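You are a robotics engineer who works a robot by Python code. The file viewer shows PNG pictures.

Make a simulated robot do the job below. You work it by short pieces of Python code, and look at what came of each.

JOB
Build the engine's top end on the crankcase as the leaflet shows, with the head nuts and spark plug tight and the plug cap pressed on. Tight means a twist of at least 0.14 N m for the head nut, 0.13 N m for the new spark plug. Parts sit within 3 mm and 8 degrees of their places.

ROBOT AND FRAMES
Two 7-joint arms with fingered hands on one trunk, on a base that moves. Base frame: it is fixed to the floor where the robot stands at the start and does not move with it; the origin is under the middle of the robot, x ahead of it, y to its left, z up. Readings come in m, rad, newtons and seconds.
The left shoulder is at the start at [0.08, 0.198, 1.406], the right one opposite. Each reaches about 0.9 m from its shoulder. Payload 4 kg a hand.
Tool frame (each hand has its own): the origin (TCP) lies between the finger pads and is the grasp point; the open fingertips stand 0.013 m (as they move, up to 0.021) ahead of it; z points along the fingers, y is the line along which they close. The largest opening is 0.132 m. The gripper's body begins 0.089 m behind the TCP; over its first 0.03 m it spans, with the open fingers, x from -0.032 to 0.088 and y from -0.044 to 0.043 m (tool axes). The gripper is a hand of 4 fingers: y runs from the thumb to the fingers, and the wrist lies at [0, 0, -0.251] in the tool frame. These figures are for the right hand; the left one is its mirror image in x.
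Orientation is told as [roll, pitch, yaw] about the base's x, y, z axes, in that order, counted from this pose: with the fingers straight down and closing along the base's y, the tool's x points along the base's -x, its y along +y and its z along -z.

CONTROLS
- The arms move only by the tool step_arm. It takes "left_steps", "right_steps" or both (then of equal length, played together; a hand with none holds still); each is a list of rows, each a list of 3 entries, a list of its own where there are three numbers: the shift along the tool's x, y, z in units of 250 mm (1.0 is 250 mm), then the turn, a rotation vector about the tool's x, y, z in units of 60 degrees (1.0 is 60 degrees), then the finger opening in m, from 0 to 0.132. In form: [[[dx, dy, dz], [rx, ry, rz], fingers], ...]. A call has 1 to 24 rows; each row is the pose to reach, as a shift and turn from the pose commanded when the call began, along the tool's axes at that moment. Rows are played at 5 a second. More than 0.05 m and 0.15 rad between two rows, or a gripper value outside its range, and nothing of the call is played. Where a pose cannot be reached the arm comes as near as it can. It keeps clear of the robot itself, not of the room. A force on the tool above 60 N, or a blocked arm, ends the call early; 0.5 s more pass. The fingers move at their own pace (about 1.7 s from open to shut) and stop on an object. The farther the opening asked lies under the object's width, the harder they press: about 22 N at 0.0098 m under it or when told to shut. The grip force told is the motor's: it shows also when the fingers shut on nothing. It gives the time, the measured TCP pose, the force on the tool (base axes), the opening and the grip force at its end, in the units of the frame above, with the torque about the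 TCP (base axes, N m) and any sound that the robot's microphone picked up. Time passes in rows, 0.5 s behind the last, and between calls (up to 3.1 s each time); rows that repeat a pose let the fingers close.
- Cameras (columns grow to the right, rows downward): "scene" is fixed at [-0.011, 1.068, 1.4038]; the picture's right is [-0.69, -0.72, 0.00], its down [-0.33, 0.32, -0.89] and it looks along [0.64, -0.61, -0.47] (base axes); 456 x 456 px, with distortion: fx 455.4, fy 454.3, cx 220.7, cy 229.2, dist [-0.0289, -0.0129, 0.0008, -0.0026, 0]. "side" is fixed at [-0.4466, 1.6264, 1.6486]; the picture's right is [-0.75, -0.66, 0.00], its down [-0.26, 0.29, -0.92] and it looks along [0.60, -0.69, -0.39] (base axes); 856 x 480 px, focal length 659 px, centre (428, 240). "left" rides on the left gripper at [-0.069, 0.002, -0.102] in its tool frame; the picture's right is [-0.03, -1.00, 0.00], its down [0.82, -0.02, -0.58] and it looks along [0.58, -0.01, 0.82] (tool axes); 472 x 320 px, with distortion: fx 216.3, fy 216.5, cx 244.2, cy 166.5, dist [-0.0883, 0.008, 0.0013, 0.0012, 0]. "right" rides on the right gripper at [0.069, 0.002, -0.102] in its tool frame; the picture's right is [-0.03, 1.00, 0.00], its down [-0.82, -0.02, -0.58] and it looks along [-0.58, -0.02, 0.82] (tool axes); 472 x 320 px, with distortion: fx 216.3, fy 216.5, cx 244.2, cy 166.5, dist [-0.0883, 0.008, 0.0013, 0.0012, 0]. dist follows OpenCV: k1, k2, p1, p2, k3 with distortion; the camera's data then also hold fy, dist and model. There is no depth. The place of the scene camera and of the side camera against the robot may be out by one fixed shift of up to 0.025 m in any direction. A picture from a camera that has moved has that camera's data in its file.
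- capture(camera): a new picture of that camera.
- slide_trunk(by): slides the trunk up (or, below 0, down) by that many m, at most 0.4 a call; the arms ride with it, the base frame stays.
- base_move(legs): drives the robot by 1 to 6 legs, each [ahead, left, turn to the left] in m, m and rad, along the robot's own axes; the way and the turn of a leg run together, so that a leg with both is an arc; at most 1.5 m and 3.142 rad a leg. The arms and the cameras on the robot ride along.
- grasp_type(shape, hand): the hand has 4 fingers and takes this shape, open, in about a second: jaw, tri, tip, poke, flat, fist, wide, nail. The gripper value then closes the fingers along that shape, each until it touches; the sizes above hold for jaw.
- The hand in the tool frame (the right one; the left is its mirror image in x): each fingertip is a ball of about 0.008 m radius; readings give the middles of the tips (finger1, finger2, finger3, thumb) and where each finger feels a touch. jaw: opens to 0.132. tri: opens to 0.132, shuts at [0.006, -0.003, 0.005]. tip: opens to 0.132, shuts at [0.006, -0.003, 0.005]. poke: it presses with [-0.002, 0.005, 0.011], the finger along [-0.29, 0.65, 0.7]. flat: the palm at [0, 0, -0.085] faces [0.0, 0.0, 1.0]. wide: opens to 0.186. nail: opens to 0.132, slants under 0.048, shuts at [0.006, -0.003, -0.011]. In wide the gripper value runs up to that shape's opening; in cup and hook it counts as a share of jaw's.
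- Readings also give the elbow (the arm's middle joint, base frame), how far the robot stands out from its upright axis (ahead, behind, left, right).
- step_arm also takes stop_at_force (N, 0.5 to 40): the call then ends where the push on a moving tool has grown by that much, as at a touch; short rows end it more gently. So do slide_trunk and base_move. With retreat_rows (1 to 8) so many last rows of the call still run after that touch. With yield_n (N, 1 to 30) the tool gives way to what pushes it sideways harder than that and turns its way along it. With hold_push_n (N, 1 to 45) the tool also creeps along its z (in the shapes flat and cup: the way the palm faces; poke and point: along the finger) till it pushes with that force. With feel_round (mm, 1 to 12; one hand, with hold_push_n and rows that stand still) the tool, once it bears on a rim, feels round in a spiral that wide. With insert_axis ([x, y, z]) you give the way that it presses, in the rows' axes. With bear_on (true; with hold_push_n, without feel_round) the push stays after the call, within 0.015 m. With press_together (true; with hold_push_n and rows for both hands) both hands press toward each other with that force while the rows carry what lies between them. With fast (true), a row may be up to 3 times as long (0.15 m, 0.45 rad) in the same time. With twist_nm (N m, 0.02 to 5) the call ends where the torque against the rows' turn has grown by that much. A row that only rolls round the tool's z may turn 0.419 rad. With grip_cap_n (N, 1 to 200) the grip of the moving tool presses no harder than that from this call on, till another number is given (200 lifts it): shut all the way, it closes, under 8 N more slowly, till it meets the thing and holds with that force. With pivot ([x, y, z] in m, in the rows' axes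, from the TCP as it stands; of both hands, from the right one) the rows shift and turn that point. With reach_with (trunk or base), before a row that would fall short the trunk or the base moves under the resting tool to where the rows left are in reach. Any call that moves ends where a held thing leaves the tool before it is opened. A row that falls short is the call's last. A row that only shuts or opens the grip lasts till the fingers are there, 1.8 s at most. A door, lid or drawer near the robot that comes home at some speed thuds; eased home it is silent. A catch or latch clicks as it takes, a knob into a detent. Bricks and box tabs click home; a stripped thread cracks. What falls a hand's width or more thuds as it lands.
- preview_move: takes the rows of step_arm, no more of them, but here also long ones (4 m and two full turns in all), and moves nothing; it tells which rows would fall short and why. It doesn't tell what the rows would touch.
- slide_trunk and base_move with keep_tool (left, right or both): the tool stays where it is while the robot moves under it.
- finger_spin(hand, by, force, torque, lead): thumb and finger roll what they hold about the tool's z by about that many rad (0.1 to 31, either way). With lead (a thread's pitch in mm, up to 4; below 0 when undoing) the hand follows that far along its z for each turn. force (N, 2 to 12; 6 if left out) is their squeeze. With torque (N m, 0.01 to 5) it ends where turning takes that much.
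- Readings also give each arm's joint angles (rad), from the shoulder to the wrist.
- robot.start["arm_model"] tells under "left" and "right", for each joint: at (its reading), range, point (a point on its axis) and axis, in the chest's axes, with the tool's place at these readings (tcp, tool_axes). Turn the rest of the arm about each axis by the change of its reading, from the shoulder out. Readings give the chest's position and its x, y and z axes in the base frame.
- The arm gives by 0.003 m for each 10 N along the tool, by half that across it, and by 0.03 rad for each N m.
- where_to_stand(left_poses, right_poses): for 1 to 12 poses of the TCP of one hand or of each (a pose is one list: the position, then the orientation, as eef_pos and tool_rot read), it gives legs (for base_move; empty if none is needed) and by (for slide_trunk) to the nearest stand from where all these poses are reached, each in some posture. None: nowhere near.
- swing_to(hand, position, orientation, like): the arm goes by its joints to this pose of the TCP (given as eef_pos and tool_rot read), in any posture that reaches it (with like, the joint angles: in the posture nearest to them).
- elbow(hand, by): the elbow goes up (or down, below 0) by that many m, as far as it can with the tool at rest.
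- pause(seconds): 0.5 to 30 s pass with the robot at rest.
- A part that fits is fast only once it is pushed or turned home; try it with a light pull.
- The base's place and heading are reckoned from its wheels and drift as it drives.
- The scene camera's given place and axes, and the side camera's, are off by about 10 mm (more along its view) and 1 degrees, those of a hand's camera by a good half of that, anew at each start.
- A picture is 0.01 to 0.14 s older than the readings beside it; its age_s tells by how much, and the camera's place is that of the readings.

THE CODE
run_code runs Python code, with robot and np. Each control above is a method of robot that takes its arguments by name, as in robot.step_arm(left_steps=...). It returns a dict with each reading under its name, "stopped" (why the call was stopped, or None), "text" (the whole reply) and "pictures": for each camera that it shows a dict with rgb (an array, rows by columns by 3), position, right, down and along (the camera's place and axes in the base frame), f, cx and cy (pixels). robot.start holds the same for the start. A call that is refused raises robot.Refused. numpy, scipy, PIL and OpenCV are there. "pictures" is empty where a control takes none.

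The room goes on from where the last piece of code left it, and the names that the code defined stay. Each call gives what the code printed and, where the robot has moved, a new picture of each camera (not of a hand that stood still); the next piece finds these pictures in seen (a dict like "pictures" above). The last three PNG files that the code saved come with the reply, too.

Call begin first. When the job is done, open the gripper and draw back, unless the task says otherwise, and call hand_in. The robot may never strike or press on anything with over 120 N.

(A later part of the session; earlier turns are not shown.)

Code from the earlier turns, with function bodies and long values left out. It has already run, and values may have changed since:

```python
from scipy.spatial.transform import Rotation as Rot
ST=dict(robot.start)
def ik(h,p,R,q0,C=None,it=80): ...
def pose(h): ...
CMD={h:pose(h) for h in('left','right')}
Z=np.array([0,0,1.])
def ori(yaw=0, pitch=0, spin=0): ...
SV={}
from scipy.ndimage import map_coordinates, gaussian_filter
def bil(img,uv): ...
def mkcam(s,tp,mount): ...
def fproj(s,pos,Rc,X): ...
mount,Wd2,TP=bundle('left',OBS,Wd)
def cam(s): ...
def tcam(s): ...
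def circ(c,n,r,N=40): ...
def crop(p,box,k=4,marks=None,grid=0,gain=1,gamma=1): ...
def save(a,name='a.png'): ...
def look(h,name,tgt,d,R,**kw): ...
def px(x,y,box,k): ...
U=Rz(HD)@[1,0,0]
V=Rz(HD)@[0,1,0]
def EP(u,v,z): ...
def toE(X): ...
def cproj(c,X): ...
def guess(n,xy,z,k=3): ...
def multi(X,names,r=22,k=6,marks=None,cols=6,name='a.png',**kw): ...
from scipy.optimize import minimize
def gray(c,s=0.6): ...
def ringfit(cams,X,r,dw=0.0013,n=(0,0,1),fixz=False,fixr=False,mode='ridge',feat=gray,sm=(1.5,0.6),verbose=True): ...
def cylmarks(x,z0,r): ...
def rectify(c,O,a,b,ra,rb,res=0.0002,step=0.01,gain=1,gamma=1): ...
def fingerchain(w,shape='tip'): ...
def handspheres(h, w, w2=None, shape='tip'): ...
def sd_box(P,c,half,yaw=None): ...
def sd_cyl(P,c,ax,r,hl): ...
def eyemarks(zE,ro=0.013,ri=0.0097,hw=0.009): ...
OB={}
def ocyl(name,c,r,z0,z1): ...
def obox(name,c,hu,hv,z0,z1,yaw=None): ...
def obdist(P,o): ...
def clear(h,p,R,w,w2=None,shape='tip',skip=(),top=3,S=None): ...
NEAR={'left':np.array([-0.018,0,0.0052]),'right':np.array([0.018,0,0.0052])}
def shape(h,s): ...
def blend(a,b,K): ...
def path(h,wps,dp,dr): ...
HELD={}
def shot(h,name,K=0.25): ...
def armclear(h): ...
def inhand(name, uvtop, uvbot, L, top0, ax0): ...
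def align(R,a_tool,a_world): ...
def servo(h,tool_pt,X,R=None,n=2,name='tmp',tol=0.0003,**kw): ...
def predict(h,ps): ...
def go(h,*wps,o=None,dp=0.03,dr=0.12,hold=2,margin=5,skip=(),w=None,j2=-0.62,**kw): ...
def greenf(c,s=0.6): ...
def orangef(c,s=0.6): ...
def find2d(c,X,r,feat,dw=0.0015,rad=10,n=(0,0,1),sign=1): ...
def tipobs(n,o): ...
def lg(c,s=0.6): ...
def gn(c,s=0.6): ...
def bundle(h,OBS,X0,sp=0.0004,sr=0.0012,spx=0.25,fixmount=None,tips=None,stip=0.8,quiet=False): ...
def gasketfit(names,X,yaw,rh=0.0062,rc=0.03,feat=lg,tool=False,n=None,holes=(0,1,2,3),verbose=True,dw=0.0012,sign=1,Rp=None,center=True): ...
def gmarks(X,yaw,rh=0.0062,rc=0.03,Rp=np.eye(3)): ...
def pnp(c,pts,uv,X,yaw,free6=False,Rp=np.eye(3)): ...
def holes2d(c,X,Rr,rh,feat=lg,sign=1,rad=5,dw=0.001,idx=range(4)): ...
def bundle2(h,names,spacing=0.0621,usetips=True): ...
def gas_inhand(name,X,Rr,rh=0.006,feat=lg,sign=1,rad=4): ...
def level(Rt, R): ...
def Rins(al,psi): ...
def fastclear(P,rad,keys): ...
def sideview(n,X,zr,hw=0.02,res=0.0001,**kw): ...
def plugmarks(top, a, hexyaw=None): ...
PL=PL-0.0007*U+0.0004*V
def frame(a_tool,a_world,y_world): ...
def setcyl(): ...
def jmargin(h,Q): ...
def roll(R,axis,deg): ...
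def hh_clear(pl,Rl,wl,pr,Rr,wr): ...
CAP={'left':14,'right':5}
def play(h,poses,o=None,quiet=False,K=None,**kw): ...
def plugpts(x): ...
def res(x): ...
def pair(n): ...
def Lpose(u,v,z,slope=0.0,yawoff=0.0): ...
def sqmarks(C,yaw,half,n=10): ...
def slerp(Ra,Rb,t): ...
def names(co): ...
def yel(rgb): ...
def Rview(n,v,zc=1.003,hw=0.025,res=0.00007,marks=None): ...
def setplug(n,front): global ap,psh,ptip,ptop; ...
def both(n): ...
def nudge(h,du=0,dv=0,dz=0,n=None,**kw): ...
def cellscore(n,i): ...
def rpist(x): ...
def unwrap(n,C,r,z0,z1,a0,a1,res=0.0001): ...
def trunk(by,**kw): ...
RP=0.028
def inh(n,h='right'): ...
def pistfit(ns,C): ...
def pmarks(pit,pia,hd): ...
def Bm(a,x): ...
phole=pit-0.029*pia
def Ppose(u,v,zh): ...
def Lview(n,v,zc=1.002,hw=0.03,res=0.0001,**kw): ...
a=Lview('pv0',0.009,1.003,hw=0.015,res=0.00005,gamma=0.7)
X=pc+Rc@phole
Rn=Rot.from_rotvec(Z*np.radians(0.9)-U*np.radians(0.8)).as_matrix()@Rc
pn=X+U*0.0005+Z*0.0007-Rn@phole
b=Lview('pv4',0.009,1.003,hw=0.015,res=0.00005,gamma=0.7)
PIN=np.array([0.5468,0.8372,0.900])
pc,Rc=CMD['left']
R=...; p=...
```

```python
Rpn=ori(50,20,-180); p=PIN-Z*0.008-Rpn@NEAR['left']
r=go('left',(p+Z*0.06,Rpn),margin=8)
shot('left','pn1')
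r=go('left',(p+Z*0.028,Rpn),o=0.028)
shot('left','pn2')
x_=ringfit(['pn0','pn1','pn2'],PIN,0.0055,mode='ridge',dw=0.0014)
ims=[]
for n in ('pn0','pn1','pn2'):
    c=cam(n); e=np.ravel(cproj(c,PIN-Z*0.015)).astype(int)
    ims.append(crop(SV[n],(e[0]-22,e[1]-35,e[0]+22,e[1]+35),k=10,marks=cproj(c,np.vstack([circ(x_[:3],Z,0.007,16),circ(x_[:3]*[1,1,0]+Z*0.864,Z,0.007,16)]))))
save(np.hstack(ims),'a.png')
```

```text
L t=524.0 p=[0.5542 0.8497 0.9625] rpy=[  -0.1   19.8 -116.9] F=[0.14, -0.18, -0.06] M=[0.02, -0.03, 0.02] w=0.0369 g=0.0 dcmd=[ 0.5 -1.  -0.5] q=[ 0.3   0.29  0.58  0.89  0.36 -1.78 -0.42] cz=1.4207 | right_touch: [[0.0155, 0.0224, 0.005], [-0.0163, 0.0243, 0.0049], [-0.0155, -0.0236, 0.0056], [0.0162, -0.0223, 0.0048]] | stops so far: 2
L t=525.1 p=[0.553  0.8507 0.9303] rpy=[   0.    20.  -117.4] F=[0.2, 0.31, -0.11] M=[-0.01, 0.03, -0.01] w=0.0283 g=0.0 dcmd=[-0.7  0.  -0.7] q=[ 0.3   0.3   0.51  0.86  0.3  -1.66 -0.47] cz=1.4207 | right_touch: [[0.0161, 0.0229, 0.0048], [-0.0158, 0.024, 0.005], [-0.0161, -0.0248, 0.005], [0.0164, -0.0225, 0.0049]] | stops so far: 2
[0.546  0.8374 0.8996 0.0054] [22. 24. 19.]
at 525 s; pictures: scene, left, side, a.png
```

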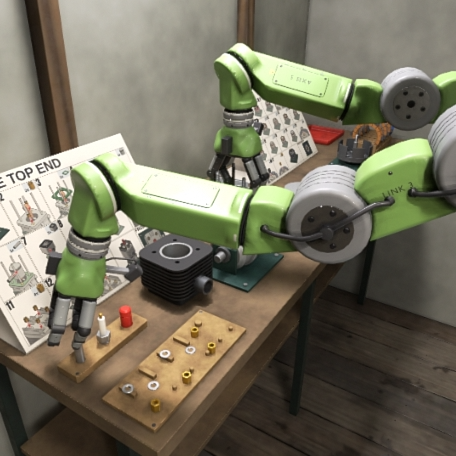

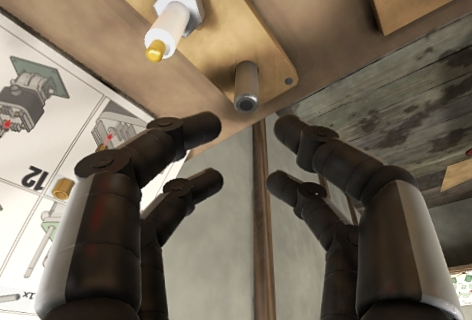

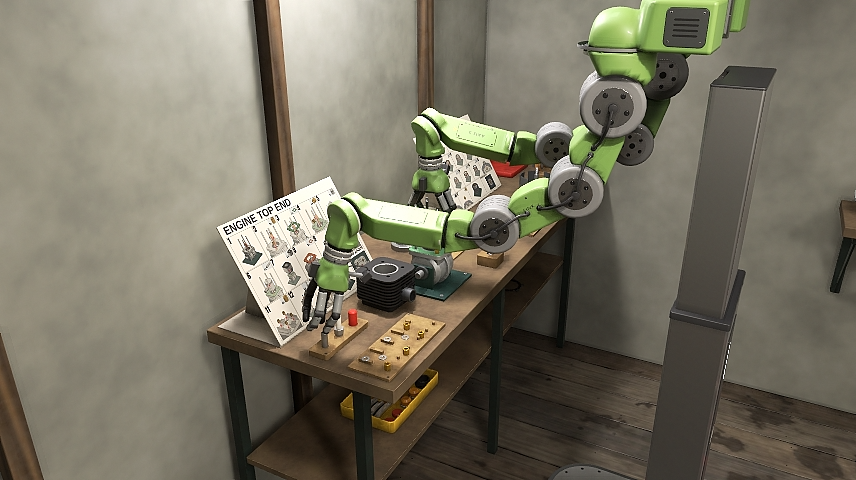

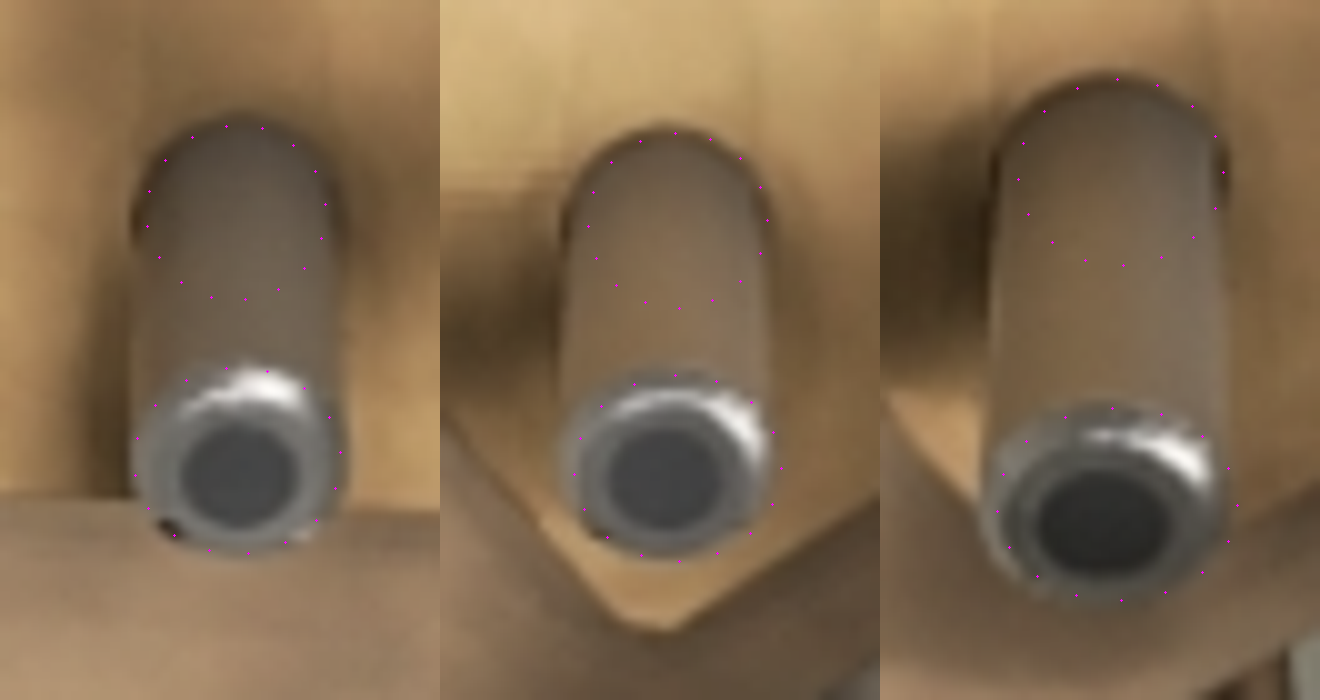

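```python
x_=ringfit(['pn0','pn1','pn2'],PIN,0.004,mode='darkin',dw=0.0008)
x2=ringfit(['pn1','pn2'],x_[:3],0.004,mode='darkin',dw=0.0008,fixz=True)
PIN=x2[:3].copy()
r=go('left',(PIN-Z*0.008-Rpn@NEAR['left'],Rpn),dp=0.01,skip=('pin',))
servo('left',NEAR['left'],PIN-Z*0.008,Rpn,n=2,name='pn3')
c=cam('pn3'); p_,R_=c['tp']
tips=np.array(ST['left_fingertips']); print(tips)
mk=np.vstack([circ(PIN,Z,0.004,16),circ(PIN*[1,1,0]+Z*0.864,Z,0.0075,16),p_+tips@R_.T])
save(crop(SV['pn3'],(195,60,305,170),k=8,marks=cproj(c,mk)),'a.png')
x3=ringfit(['pn3'],PIN,0.004,mode='darkin',dw=0.0008,fixz=True); print('in tool',R_.T@(x3[:3]-Z*0.008-p_)-NEAR['left'])
```

```text
[0.5461 0.8375 0.8998 0.0045] [38. 40. 38.]
[0.5462 0.8373 0.8998 0.0045] [40. 38.]
L t=526.1 p=[0.5529 0.8504 0.9028] rpy=[   0.    20.  -117.4] F=[0.13, -0.28, -0.3] M=[0.0, -0.02, 0.01] w=0.029 g=0.1 dcmd=[-0.2 -0.3 -0.1] q=[ 0.3   0.33  0.45  0.82  0.26 -1.56 -0.5 ] cz=1.4207 | right_touch: [[0.0159, 0.0229, 0.0051], [-0.0158, 0.0245, 0.0048], [-0.0152, -0.0241, 0.0054], [0.016, -0.021, 0.0048]] | stops so far: 2
servo err est [0.  0.2 0. ] meas [0.1 0.3 0. ] F [-0.6, -0.7, 0.9]
[[-0.0177  0.0219  0.0049]
 [ 0.0188  0.0226  0.0049]
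 [ 0.0185 -0.0221  0.0049]
 [-0.0176 -0.022   0.0053]]
[0.547  0.8385 0.8998 0.0039] [32.]
in tool [0.0012 0.0002 0.0004]
at 528 s; pictures: scene, left, side, a.png
```

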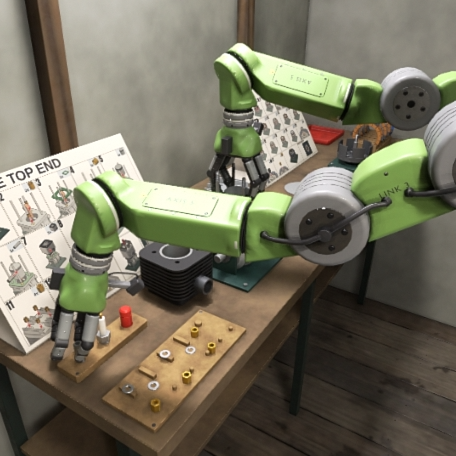

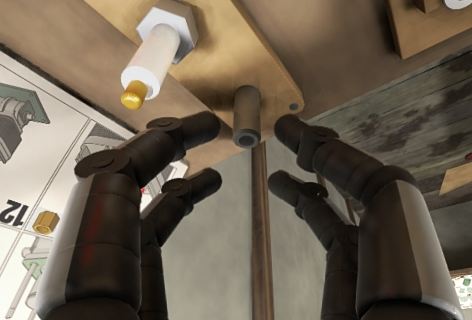

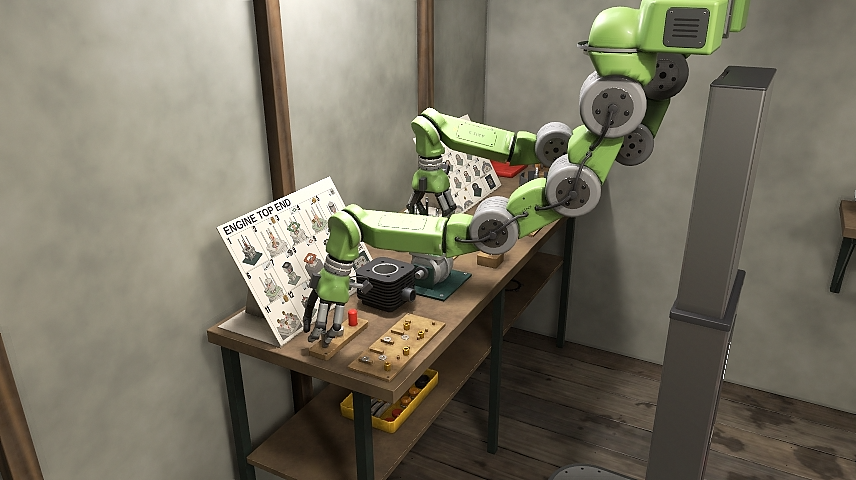

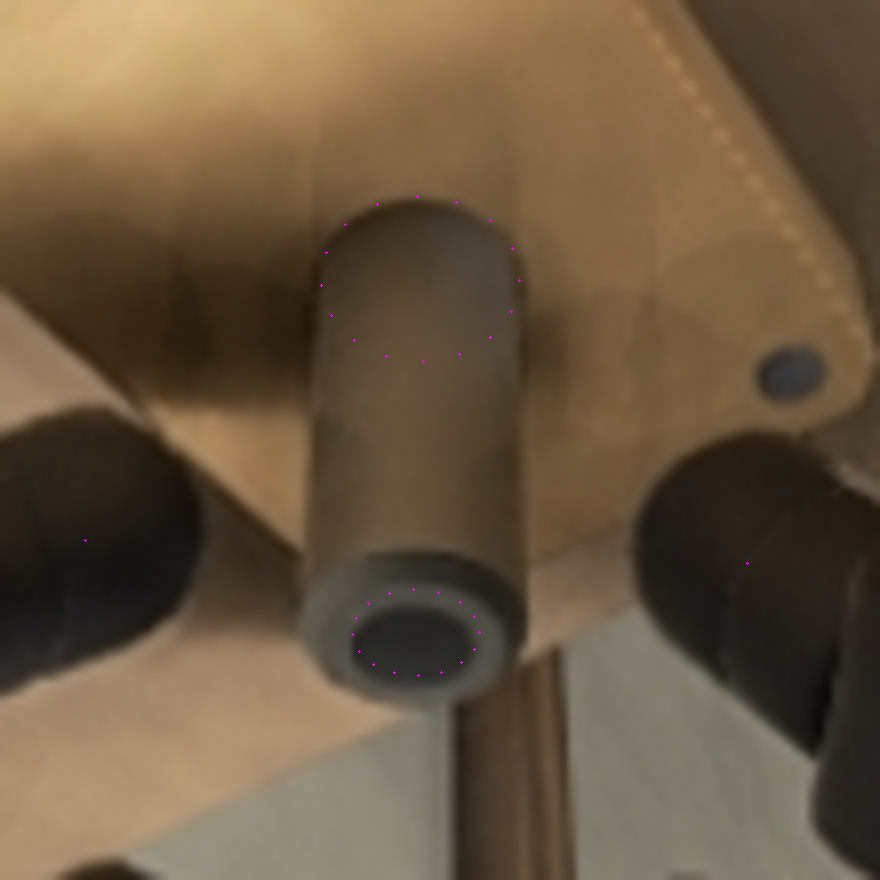

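```python
pc,Rc=CMD['left']; hx=Rc[:,0]*[1,1,0]; hx/=np.linalg.norm(hx); pc=pc+hx*0.0004
r=play('left',[(pc,Rc)]*2,o=0.018,quiet=True,K=0)
r=play('left',[(pc,Rc)]*7,o=0.0,grip_cap_n=16)
shot('left','pn4'); p4,R4=cam('pn4')['tp']
r=play('left',[(pc+Z*s,Rc) for s in (0.002,0.005,0.009,0.014,0.02,0.03,0.045,0.06,0.06)])
shot('left','pn5')
ntop=R4.T@(PIN+hx*0.0004-p4); na=-R4.T@Z; print(ntop,na)
def nmarks(ntop,na,L=0.048): return np.vstack([circ(ntop,na,0.004,12),circ(ntop+0.0015*na,na,0.007,16),circ(ntop+(L-0.0015)*na,na,0.007,16)])
c=tcam('pn5')
save(np.hstack([crop(SV[n],(215,55,280,160),k=9,marks=cproj(c,nmarks(ntop,na))) for n in('pn4','pn5')]),'a.png')
```

```text
L t=531.1 p=[0.553  0.8509 0.9028] rpy=[   0.1   19.9 -116.9] F=[-0.02, 0.14, -0.07] M=[-0.01, 0.02, 0.01] w=0.0061 g=15.7 dcmd=[-0.3 -0.4 -0. ] q=[ 0.3   0.33  0.45  0.82  0.26 -1.56 -0.48] cz=1.4207 | left_touch: [[-0.0193, 0.0073, 0.0047], None, None, [-0.0183, -0.0057, 0.0057]] | right_touch: [[0.0161, 0.0234, 0.0055], [-0.0159, 0.0245, 0.0048], [-0.0158, -0.0229, 0.0044], [0.0159, -0.0221, 0.0051]] | stops so far: 2
L t=533.1 p=[0.5538 0.851  0.965 ] rpy=[   0.    20.  -116.9] F=[0.5, -0.2, -0.2] M=[-0.01, 0.0, 0.0] w=0.0061 g=16.1 dcmd=[ 0.5 -0.3  2.2] q=[ 0.3   0.28  0.6   0.88  0.35 -1.77 -0.43] cz=1.4207 | left_touch: [[-0.0188, 0.0078, 0.0056], None, None, [-0.0184, -0.0057, 0.0049]] | right_touch: [[0.0161, 0.0228, 0.0047], [-0.0158, 0.0247, 0.0051], [-0.0157, -0.0228, 0.0053], [0.0154, -0.0212, 0.0056]] | stops so far: 2
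[-0.0153  0.0001 -0.0021] [-0.3414 -0.0009  0.9399]
at 533 s; pictures: scene, left, side, a.png
```

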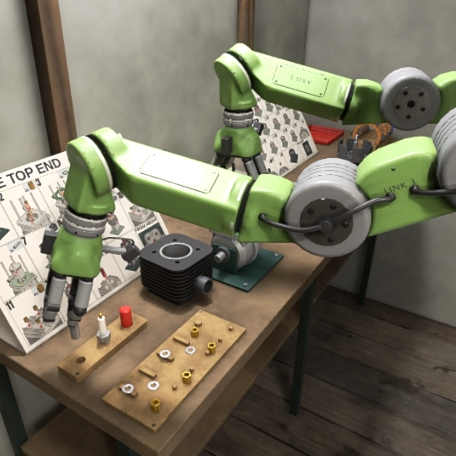

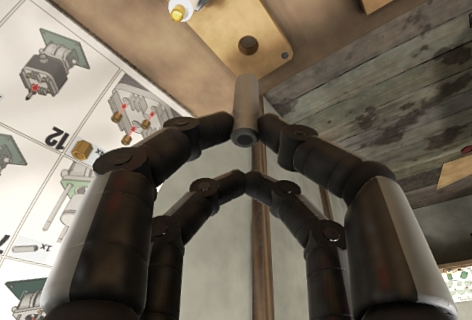

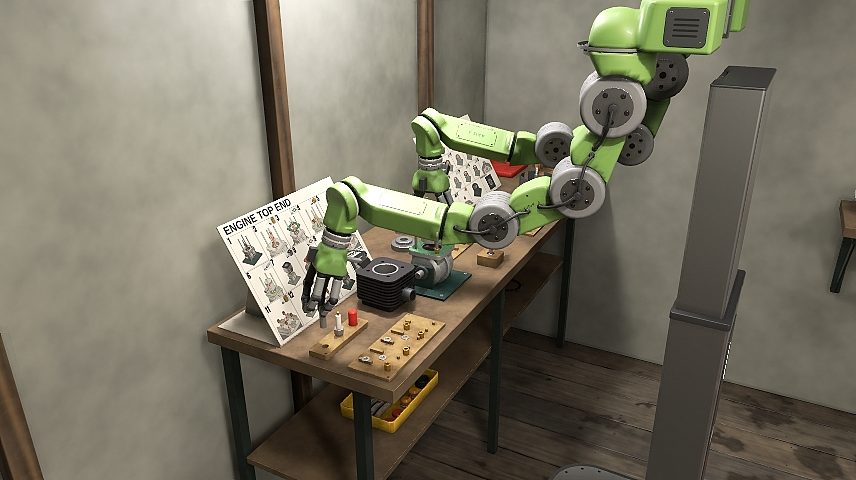

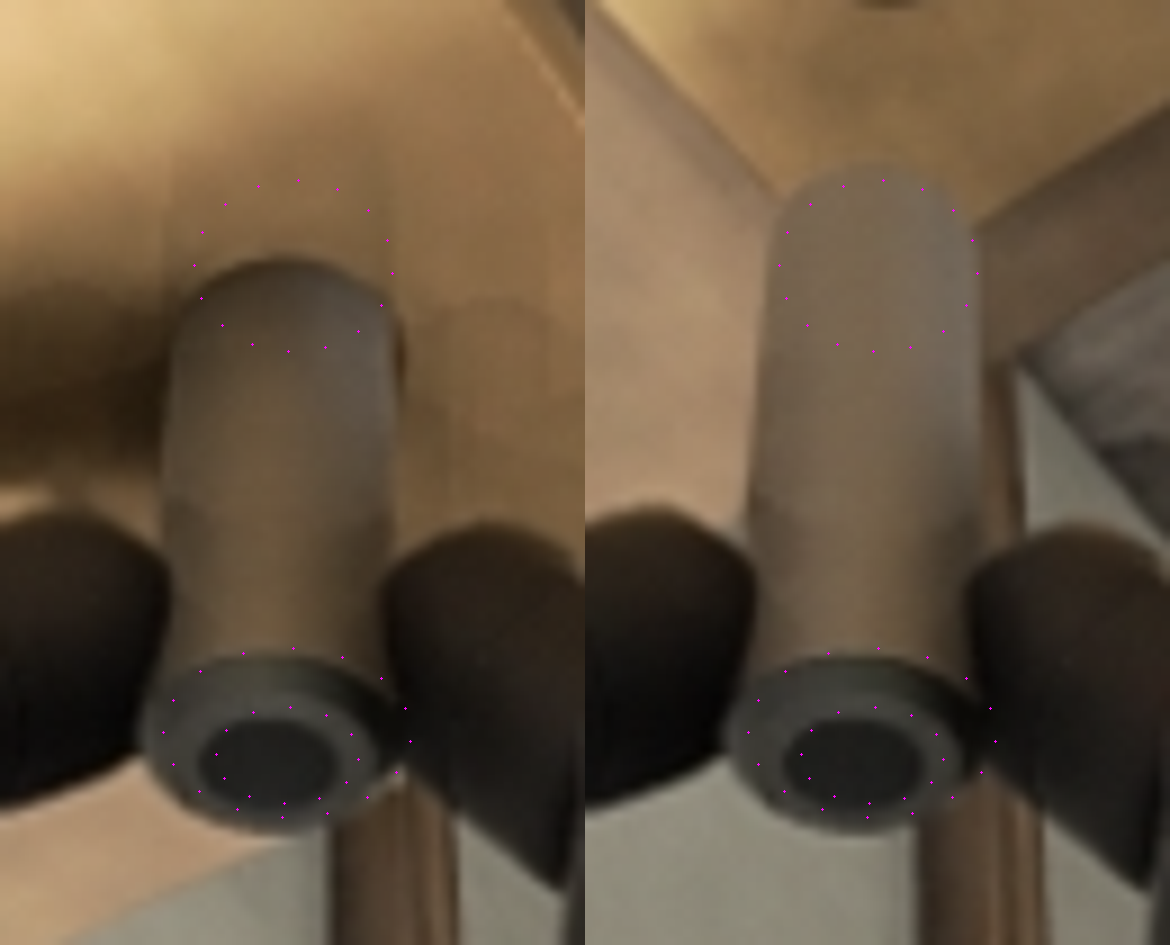

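```python
LP=0.050
ntop=np.array([-0.0152,0.0011,-0.0028]); na=np.array([-0.3414,-0.012,0.9399]); na/=np.linalg.norm(na)
OB.pop('pin',None)
def Npose(u,v,z,slope=0.0,yawoff=0.0):
    a=-V*np.cos(np.radians(yawoff))+U*np.sin(np.radians(yawoff))
    a=a*np.cos(np.radians(slope))+Z*np.sin(np.radians(slope))
    R=frame(na,a,Z); return EP(u,v,z)-R@(ntop+LP*na),R
HELD['left']=np.array([np.r_[ntop+s*na,0.007] for s in (0.006,0.018,0.03,0.044)])
ocyl('piston',EP(0,0,0),0.028,0.976,1.033)
for v in (0.05,0.034,0.02,0.0,-0.004):
    p,R=Npose(0,v,1.003); print(v,clear('left',p,R,0.008),hh_clear(p,R,0.008,*pose('right'),0.04))
pc,Rc=CMD['left']; p,R=Npose(0,0.05,1.03)
wps=[(pc+Z*0.07,Rc),(EP(-0.01,0.24,1.08),slerp(Rc,R,0.6)),Npose(0,0.07,1.05),Npose(0,0.045,1.012)]
Q,e=predict('left',path('left',wps,0.03,0.12)); print(Q[::3].round(2),e, np.degrees(Rot.from_matrix(R@Rc.T).magnitude()))
r=go('left',*wps,margin=8,dp=0.025,dr=0.1)
print(armclear('left'))
shot('left','pn6')
c=cam('pn6'); p_,R_=c['tp']
mk=np.vstack([p_+nmarks(ntop,na,LP)@R_.T,circ(EP(0,0.027,1.003),V,0.0078,20)])
save(np.rot90(crop(SV['pn6'],(215,35,295,160),k=9,marks=cproj(c,mk)),-1),'a.png')
```

```text
0.05 [(12.1, 'cyl'), (45.5, 'deck'), (49.6, 'stub')] 62.7
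0.034 [(12.1, 'cyl'), (34.0, 'deck'), (39.6, 'piston')] 48.0
0.02 [(12.1, 'cyl'), (25.6, 'piston'), (26.0, 'deck')] 35.8
0.0 [(5.6, 'piston'), (10.9, 'RL'), (12.1, 'cyl')] 20.5
-0.004 [(1.6, 'piston'), (6.9, 'RL'), (12.1, 'cyl')] 16.8
[[ 0.3   0.28  0.64  0.9   0.39 -1.84 -0.4 ]
 [ 0.32  0.19  0.8   0.97  0.61 -2.03 -0.36]
 [ 0.4  -0.03  0.95  1.1   1.01 -2.08 -0.39]
 [ 0.47 -0.19  1.    1.18  1.37 -2.06 -0.46]
 [ 0.49 -0.24  0.93  1.17  1.68 -1.97 -0.63]
 [ 0.42 -0.1   0.72  0.98  1.96 -1.86 -0.93]
 [ 0.32  0.1   0.49  0.74  2.17 -1.83 -1.23]] 4.9644514622243516e-05 100.89625366047102
  pred q [ 0.29  0.14  0.44  0.69  2.17 -1.8  -1.31] err 0.0
L t=538.8 p=[0.5826 0.5189 1.0088] rpy=[  90.4   -0.4 -147.3] F=[0.03, 0.19, -0.43] M=[0.0, 0.01, -0.01] w=0.0061 g=16.2 dcmd=[ 0.  -1.4 -2.1] q=[ 0.29  0.13  0.45  0.7   2.16 -1.8  -1.3 ] cz=1.4184 | left_touch: [[-0.0192, 0.0078, 0.0048], None, None, [-0.0181, -0.0055, 0.0048]] | right_touch: [[0.0169, 0.0227, 0.005], [-0.0161, 0.0241, 0.005], [-0.0154, -0.0232, 0.0054], [0.0167, -0.0215, 0.0045]] | stops so far: 2
[(86, 'w3'), (87, 'rail2')]
at 539 s; pictures: scene, left, side, a.png
```

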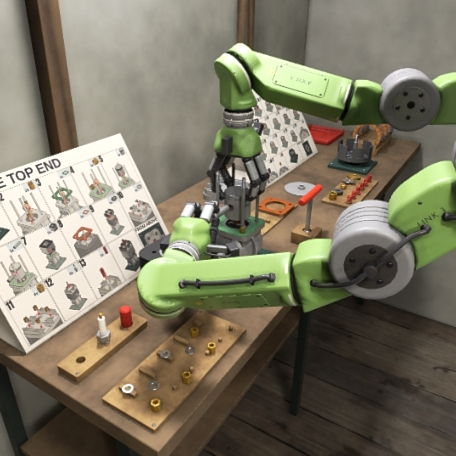

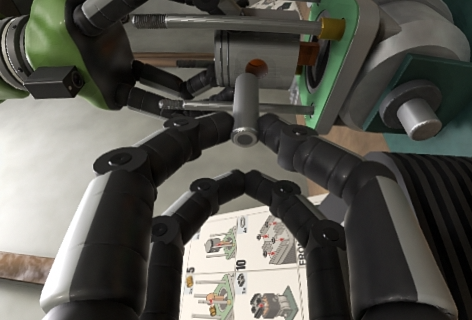

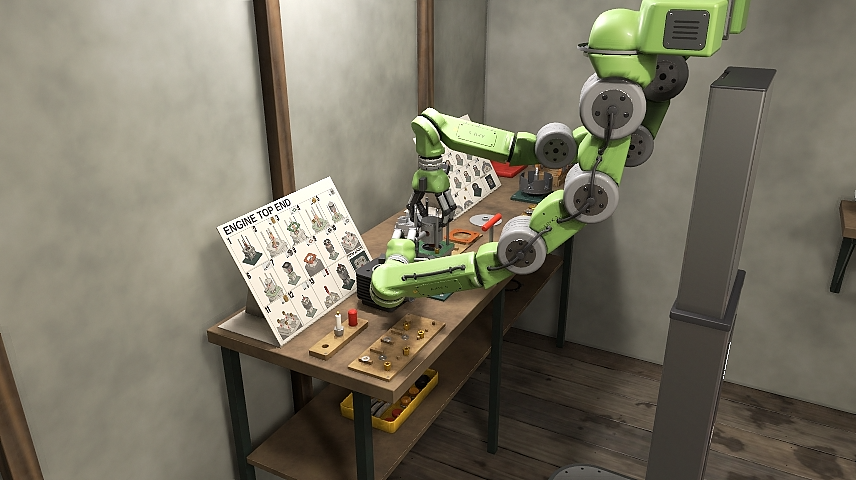

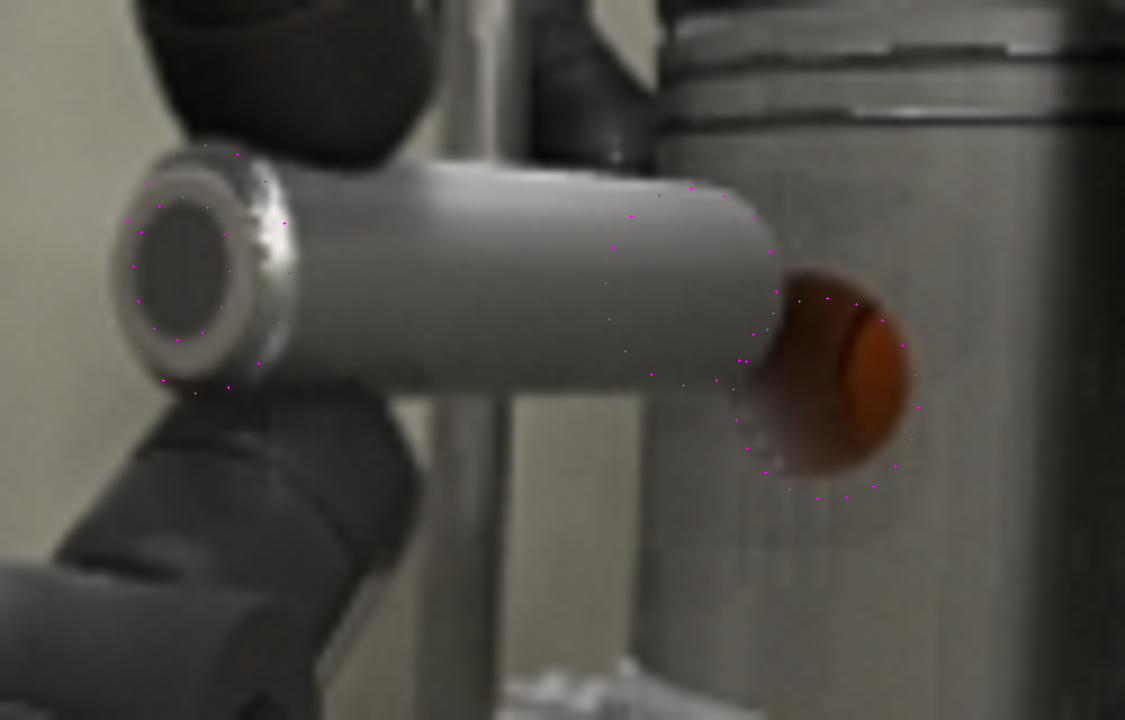

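```python
def saddle(u,z,r=0.0078,vc=0.0005,N=28):
    t=np.linspace(0,2*np.pi,N,endpoint=False); du=r*np.cos(t)
    return np.array([EP(u+a,vc+np.sqrt(RP**2-a*a),z+r*np.sin(b)) for a,b in zip(du,t)]),t
def holefit(n,u=0,z=1.004,sel=None):
    c=cam(n); g=gray(c,0.6); g2=gaussian_filter(c['rgb'][...,1].astype(float),0.6)
    def sc(x):
        P0,t=saddle(x[0]/1000,x[1]/1000,0.0070); P1,_=saddle(x[0]/1000,x[1]/1000,0.0086)
        d=bil(g2,cproj(c,P1))-bil(g2,cproj(c,P0)); m=np.cos(t)<0.35
        return -d[m].mean()
    s=minimize(sc,[u*1000,z*1000],method='Nelder-Mead',options=dict(initial_simplex=np.array([u*1000,z*1000])+np.array([[0,0],[1,0],[0,1]]),xatol=.02,fatol=.02))
    return s.x/1000,-s.fun
hx_,sc_=holefit('pn6',0,1.005); print(hx_,sc_)
def pinview(n,hole):
    shot('left',n); shot('right',n+'R'); c=cam(n); p_,R_=c['tp']
    print('tip',toE(p_+R_@(ntop+LP*na)).round(4),'F',ST['left_force'],ST['right_force'])
    mk=np.vstack([p_+nmarks(ntop,na,LP)@R_.T,saddle(*hole)[0]])
    a=np.rot90(crop(SV[n],(220,45,280,160),k=9,marks=cproj(c,mk),gamma=0.8),-1)
    b=rectify(cam(n+'R'),EP(0,0,1.007),U,-V,(-0.02,0.02),(-0.098,-0.044),0.0001,step=0.01,gamma=0.7)[:540]
    save(np.hstack([a,b]),'a.png')
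r=go('left',Npose(hx_[0],0.0315,hx_[1]),dp=0.004,stop_at_force=3)
pinview('pn7',hx_); print(holefit('pn7',*hx_))
```

```text
[0.0005 1.0047] 40.852377739573164
Traceback (most recent call last):
  File "code167", line 21, in <module>
    r=go('left',Npose(hx_[0],0.0315,hx_[1]),dp=0.004,stop_at_force=3)
  File "code39", line 13, in go
    if c[0]<margin: raise RuntimeError(f'path clearance {c} at {p}')
                    ^^^^^^^^^^^^^^^^^^^^^^^^^^^^^^^^^^^^^^^^^^^^^^^^
RuntimeError: path clearance (2.5, 'piston') at [0.5861 0.5072 1.0036]
at 539 s; pictures: none, as the robot has not moved
```

```python
r=go('left',Npose(hx_[0],0.0315,hx_[1]),dp=0.004,stop_at_force=3,skip=('piston',))
pinview('pn7',hx_); print(holefit('pn7',*hx_))
```

```text
L t=540.5 p=[0.5839 0.5073 1.0026] rpy=[  90.4   -0.4 -147.3] F=[-0.04, 0.14, -0.84] M=[0.01, 0.02, 0.03] w=0.0061 g=16.4 dcmd=[-2.2  0.1 -1. ] q=[ 0.26  0.13  0.43  0.7   2.16 -1.76 -1.33] cz=1.4184 | left_touch: [[-0.0188, 0.0077, 0.0051], None, None, [-0.0179, -0.0056, 0.005]] | right_touch: [[0.0165, 0.0224, 0.0047], [-0.016, 0.0238, 0.0044], [-0.0164, -0.0225, 0.005], [0.0162, -0.0224, 0.0046]] | stops so far: 2
tip [-0.0001  0.0316  1.004 ] F [-0.6, -0.7, -1.8] [-0.5, -0.4, 1.0]
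(array([-0.0001,  1.0037]), np.float64(26.30224519719589))
at 541 s; pictures: scene, left, side, a.png
```

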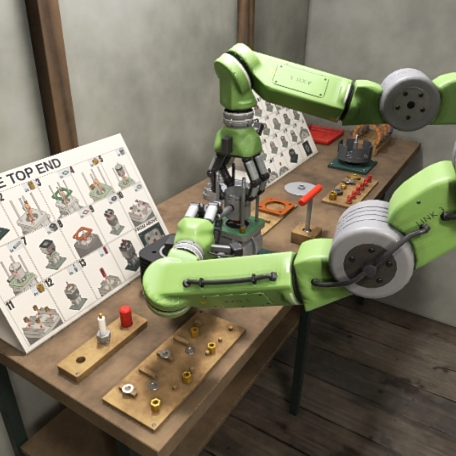

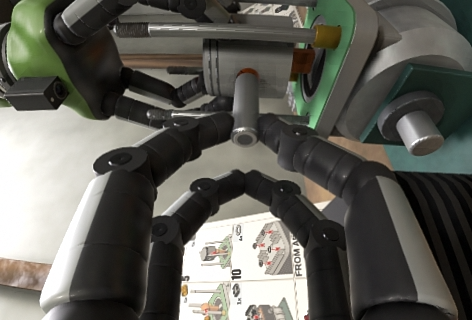

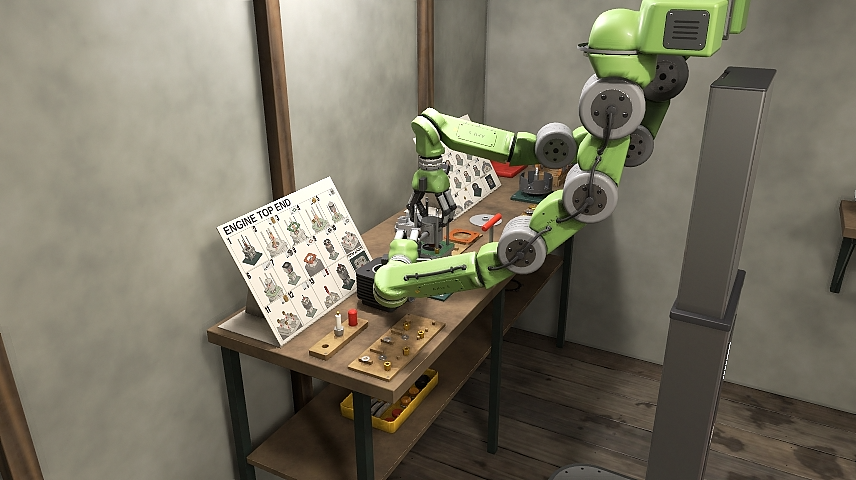

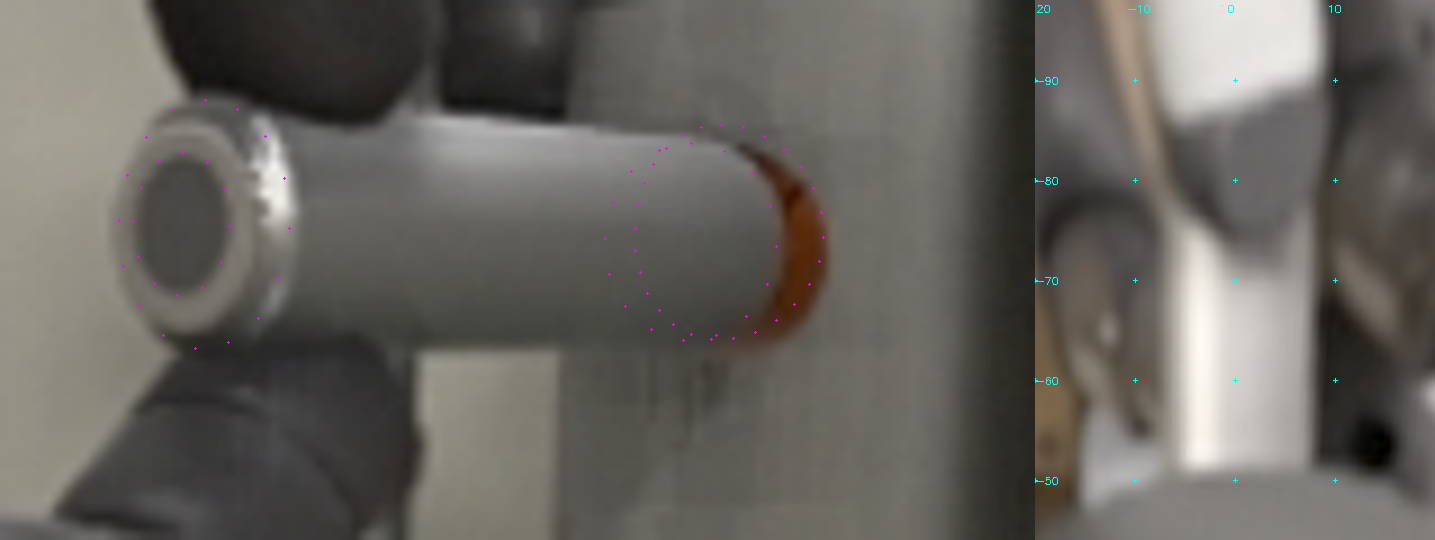

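```python
r=nudge('left',dz=-0.0004,K=0,quiet=True)
r=nudge('left',dv=-0.012,n=10,stop_at_force=3,K=0); print(r['stopped'])
pinview('pn8',(0,1.0037))
```

```text
L t=544.5 p=[0.5878 0.4952 1.0018] rpy=[  90.4   -0.4 -147.3] F=[-0.19, -0.1, -0.62] M=[0.04, -0.05, -0.03] w=0.0061 g=15.9 dcmd=[-0.4 -0.3 -0.7] q=[ 0.23  0.13  0.43  0.71  2.15 -1.73 -1.35] cz=1.4184 | left_touch: [[-0.0195, 0.0083, 0.0057], None, None, [-0.0183, -0.0055, 0.005]] | right_touch: [[0.0162, 0.0233, 0.0048], [-0.0156, 0.0235, 0.0048], [-0.016, -0.0247, 0.0053], [0.0159, -0.0222, 0.0054]] | stops so far: 2
None
tip [-0.0002  0.0195  1.0035] F [0.4, 0.2, -1.2] [-0.5, -0.5, -0.5]
at 545 s; pictures: scene, left, side, a.png
```

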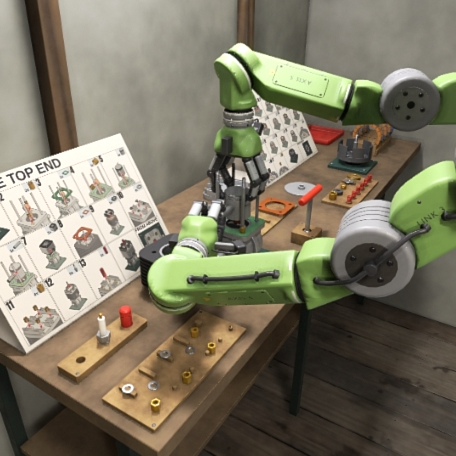

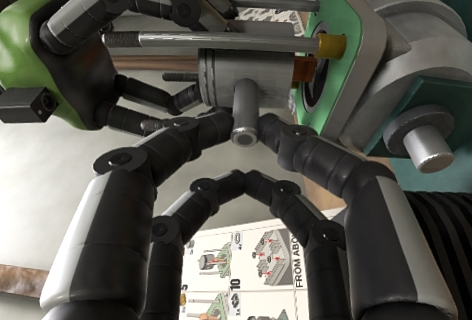

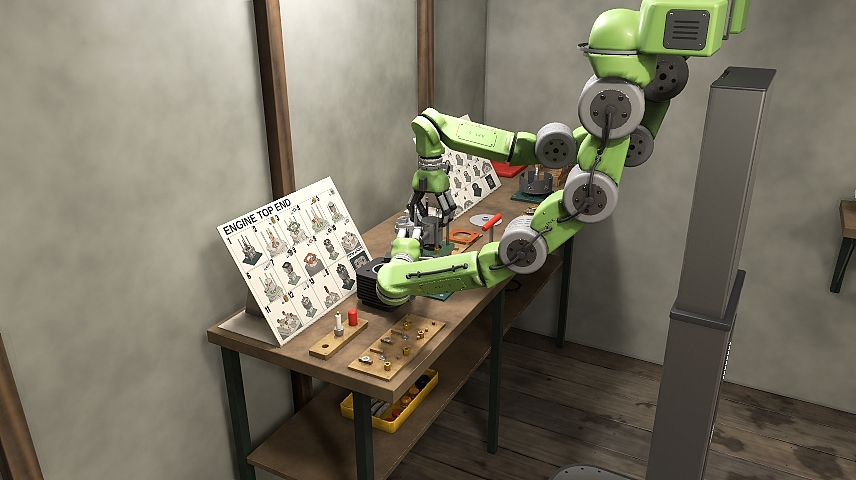

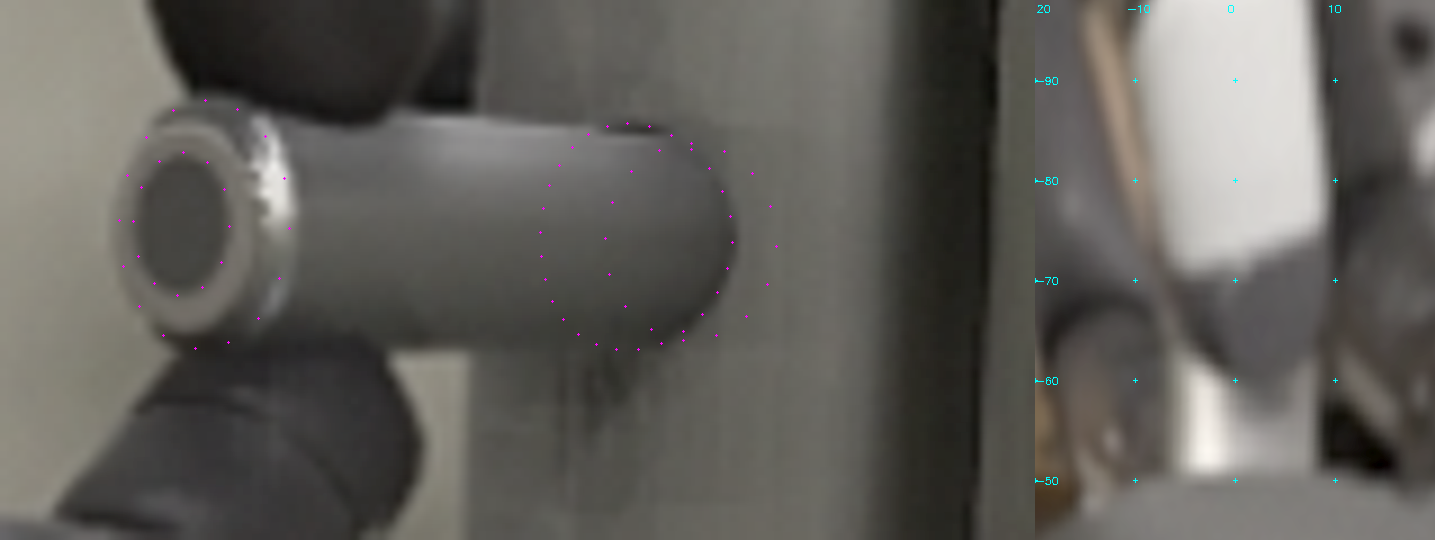

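```python
r=nudge('left',dv=-0.021,n=16,stop_at_force=4,K=0); print(r['stopped'])
pinview('pn9',(0,1.0037))
```

```text
L t=548.6 p=[0.5936 0.4739 1.0017] rpy=[  90.4   -0.4 -147.3] F=[0.11, -0.01, -0.67] M=[0.0, -0.02, -0.02] w=0.0061 g=15.9 dcmd=[ 0.7 -1.  -0.7] q=[ 0.18  0.11  0.44  0.73  2.14 -1.66 -1.37] cz=1.4184 | left_touch: [[-0.0188, 0.0077, 0.0051], None, None, [-0.0181, -0.006, 0.0048]] | right_touch: [[0.0158, 0.0227, 0.0043], [-0.0161, 0.0237, 0.0052], [-0.0161, -0.0243, 0.0042], [0.0155, -0.0219, 0.0057]] | stops so far: 2
None
tip [-0.0002 -0.0017  1.0035] F [0.5, 0.0, 0.8] [0.1, 0.3, -0.3]
at 549 s; pictures: scene, left, side, a.png
```

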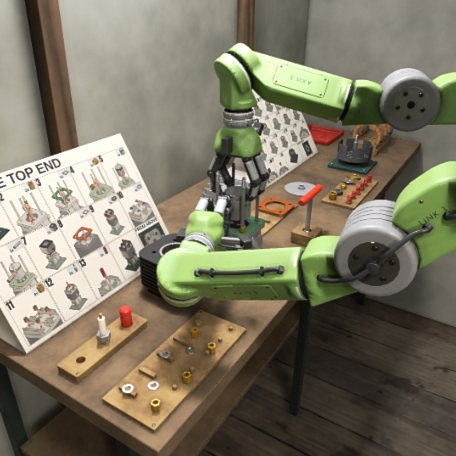

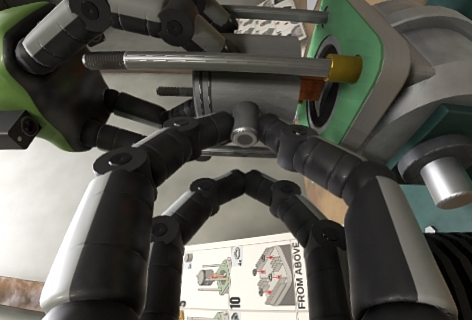

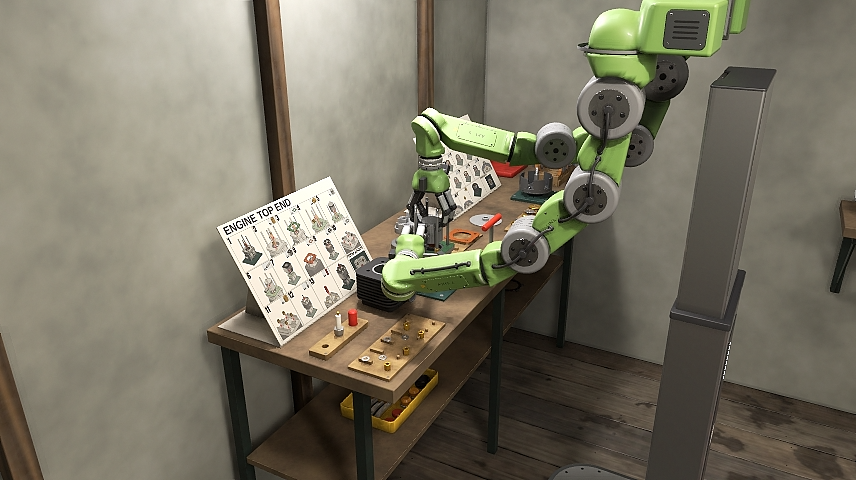

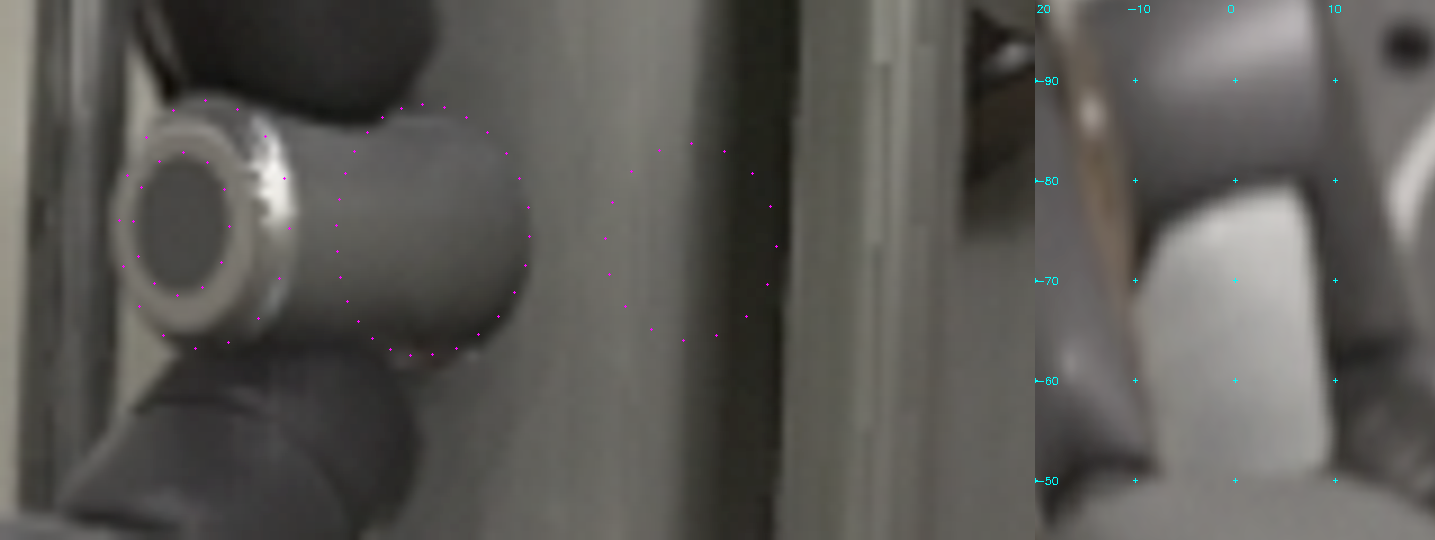

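```python
pc,Rc=CMD['left']
r=play('left',[(pc,Rc)]*4,o=0.028); HELD['left']=None
print(ST['left_fingertips'])
r=nudge('left',dv=0.024,n=6,quiet=True)
THB=np.array([-0.018,-0.022,0.005])
def Tpose(v,yaw=30,pitch=0,u=0.0,z=1.0045):
    a=np.array([-np.sin(np.radians(yaw)),0,np.cos(np.radians(yaw))]); R=frame(a,-V*np.cos(np.radians(pitch))-Z*np.sin(np.radians(pitch)),Z)
    return EP(u,v,z)-R@THB,R
for yaw in (20,30,35):
  for v in (0.062,0.033):
    p,R=Tpose(v,yaw); print(yaw,v,clear('left',p,R,0.028,top=4),hh_clear(p,R,0.028,*pose('right'),0.04),ik('left',p,R,ST['left_joint angles'])[0].round(2))
r=go('left',Tpose(0.064,30),dp=0.008,dr=0.06)
shot('left','pn10'); c=cam('pn10'); p_,R_=c['tp']
mk=np.vstack([saddle(0,1.0037)[0],circ(EP(0,0.0483,1.0035),V,0.004,12),p_+R_@THB])
e=np.ravel(cproj(c,EP(0,0.045,1.003))).astype(int)
save(np.rot90(crop(SV['pn10'],(e[0]-55,e[1]-45,e[0]+35,e[1]+55),k=9,marks=cproj(c,mk),gamma=0.7),-1),'a.png')
```

```text
L t=550.7 p=[0.5936 0.4739 1.0018] rpy=[  90.4   -0.4 -147.3] F=[0.07, -0.17, -0.24] M=[0.02, -0.02, 0.0] w=0.0293 g=0.1 dcmd=[ 0.6 -0.8 -0.6] q=[ 0.18  0.11  0.44  0.73  2.14 -1.66 -1.37] cz=1.4184 | right_touch: [[0.016, 0.0234, 0.0048], [-0.0163, 0.024, 0.0054], [-0.0164, -0.0236, 0.0048], [0.0162, -0.0225, 0.0058]] | stops so far: 2
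[[-0.0182, 0.0219, 0.0057], [0.0183, 0.0221, 0.0048], [0.0178, -0.0219, 0.0047], [-0.017, -0.0229, 0.0042]]
20 0.062 [(26.0, 'piston'), (30.3, 'cyl'), (31.3, 'RL'), (31.8, 'FL')] 38.0 [ 0.23  0.06  0.5   0.79  2.13 -1.72 -1.26]
20 0.033 [(-3.0, 'piston'), (2.5, 'RL'), (16.0, 'eye'), (17.6, 'FL')] 10.9 [ 0.16  0.03  0.51  0.82  2.1  -1.63 -1.3 ]
30 0.062 [(26.0, 'piston'), (30.3, 'cyl'), (31.8, 'FL'), (31.8, 'RL')] 38.0 [ 0.21 -0.14  0.59  0.95  2.06 -1.47 -1.33]
30 0.033 [(-3.0, 'piston'), (7.9, 'RL'), (14.9, 'FL'), (16.0, 'eye')] 17.1 [ 0.14 -0.16  0.59  0.97  2.04 -1.38 -1.37]
35 0.062 [(26.0, 'piston'), (30.3, 'cyl'), (31.8, 'FL'), (31.8, 'RL')] 38.0 [ 0.19 -0.22  0.61  1.02  2.03 -1.34 -1.38]
35 0.033 [(-3.0, 'piston'), (10.6, 'RL'), (13.6, 'FL'), (16.0, 'eye')] 18.6 [ 0.11 -0.24  0.61  1.03  2.01 -1.24 -1.42]
L t=555.1 p=[0.5852 0.5008 1.0251] rpy=[  90.1    0.2 -136.9] F=[-0.03, -0.04, 0.08] M=[-0.02, 0.0, 0.01] w=0.0293 g=0.0 dcmd=[ 0.2  0.7 -1.4] q=[ 0.22 -0.13  0.57  0.96  2.06 -1.48 -1.34] cz=1.4181 | right_touch: [[0.0166, 0.0226, 0.0044], [-0.0162, 0.0246, 0.0049], [-0.0158, -0.0239, 0.0045], [0.0155, -0.0222, 0.0051]] | stops so far: 2
at 555 s; pictures: scene, left, side, a.png
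```

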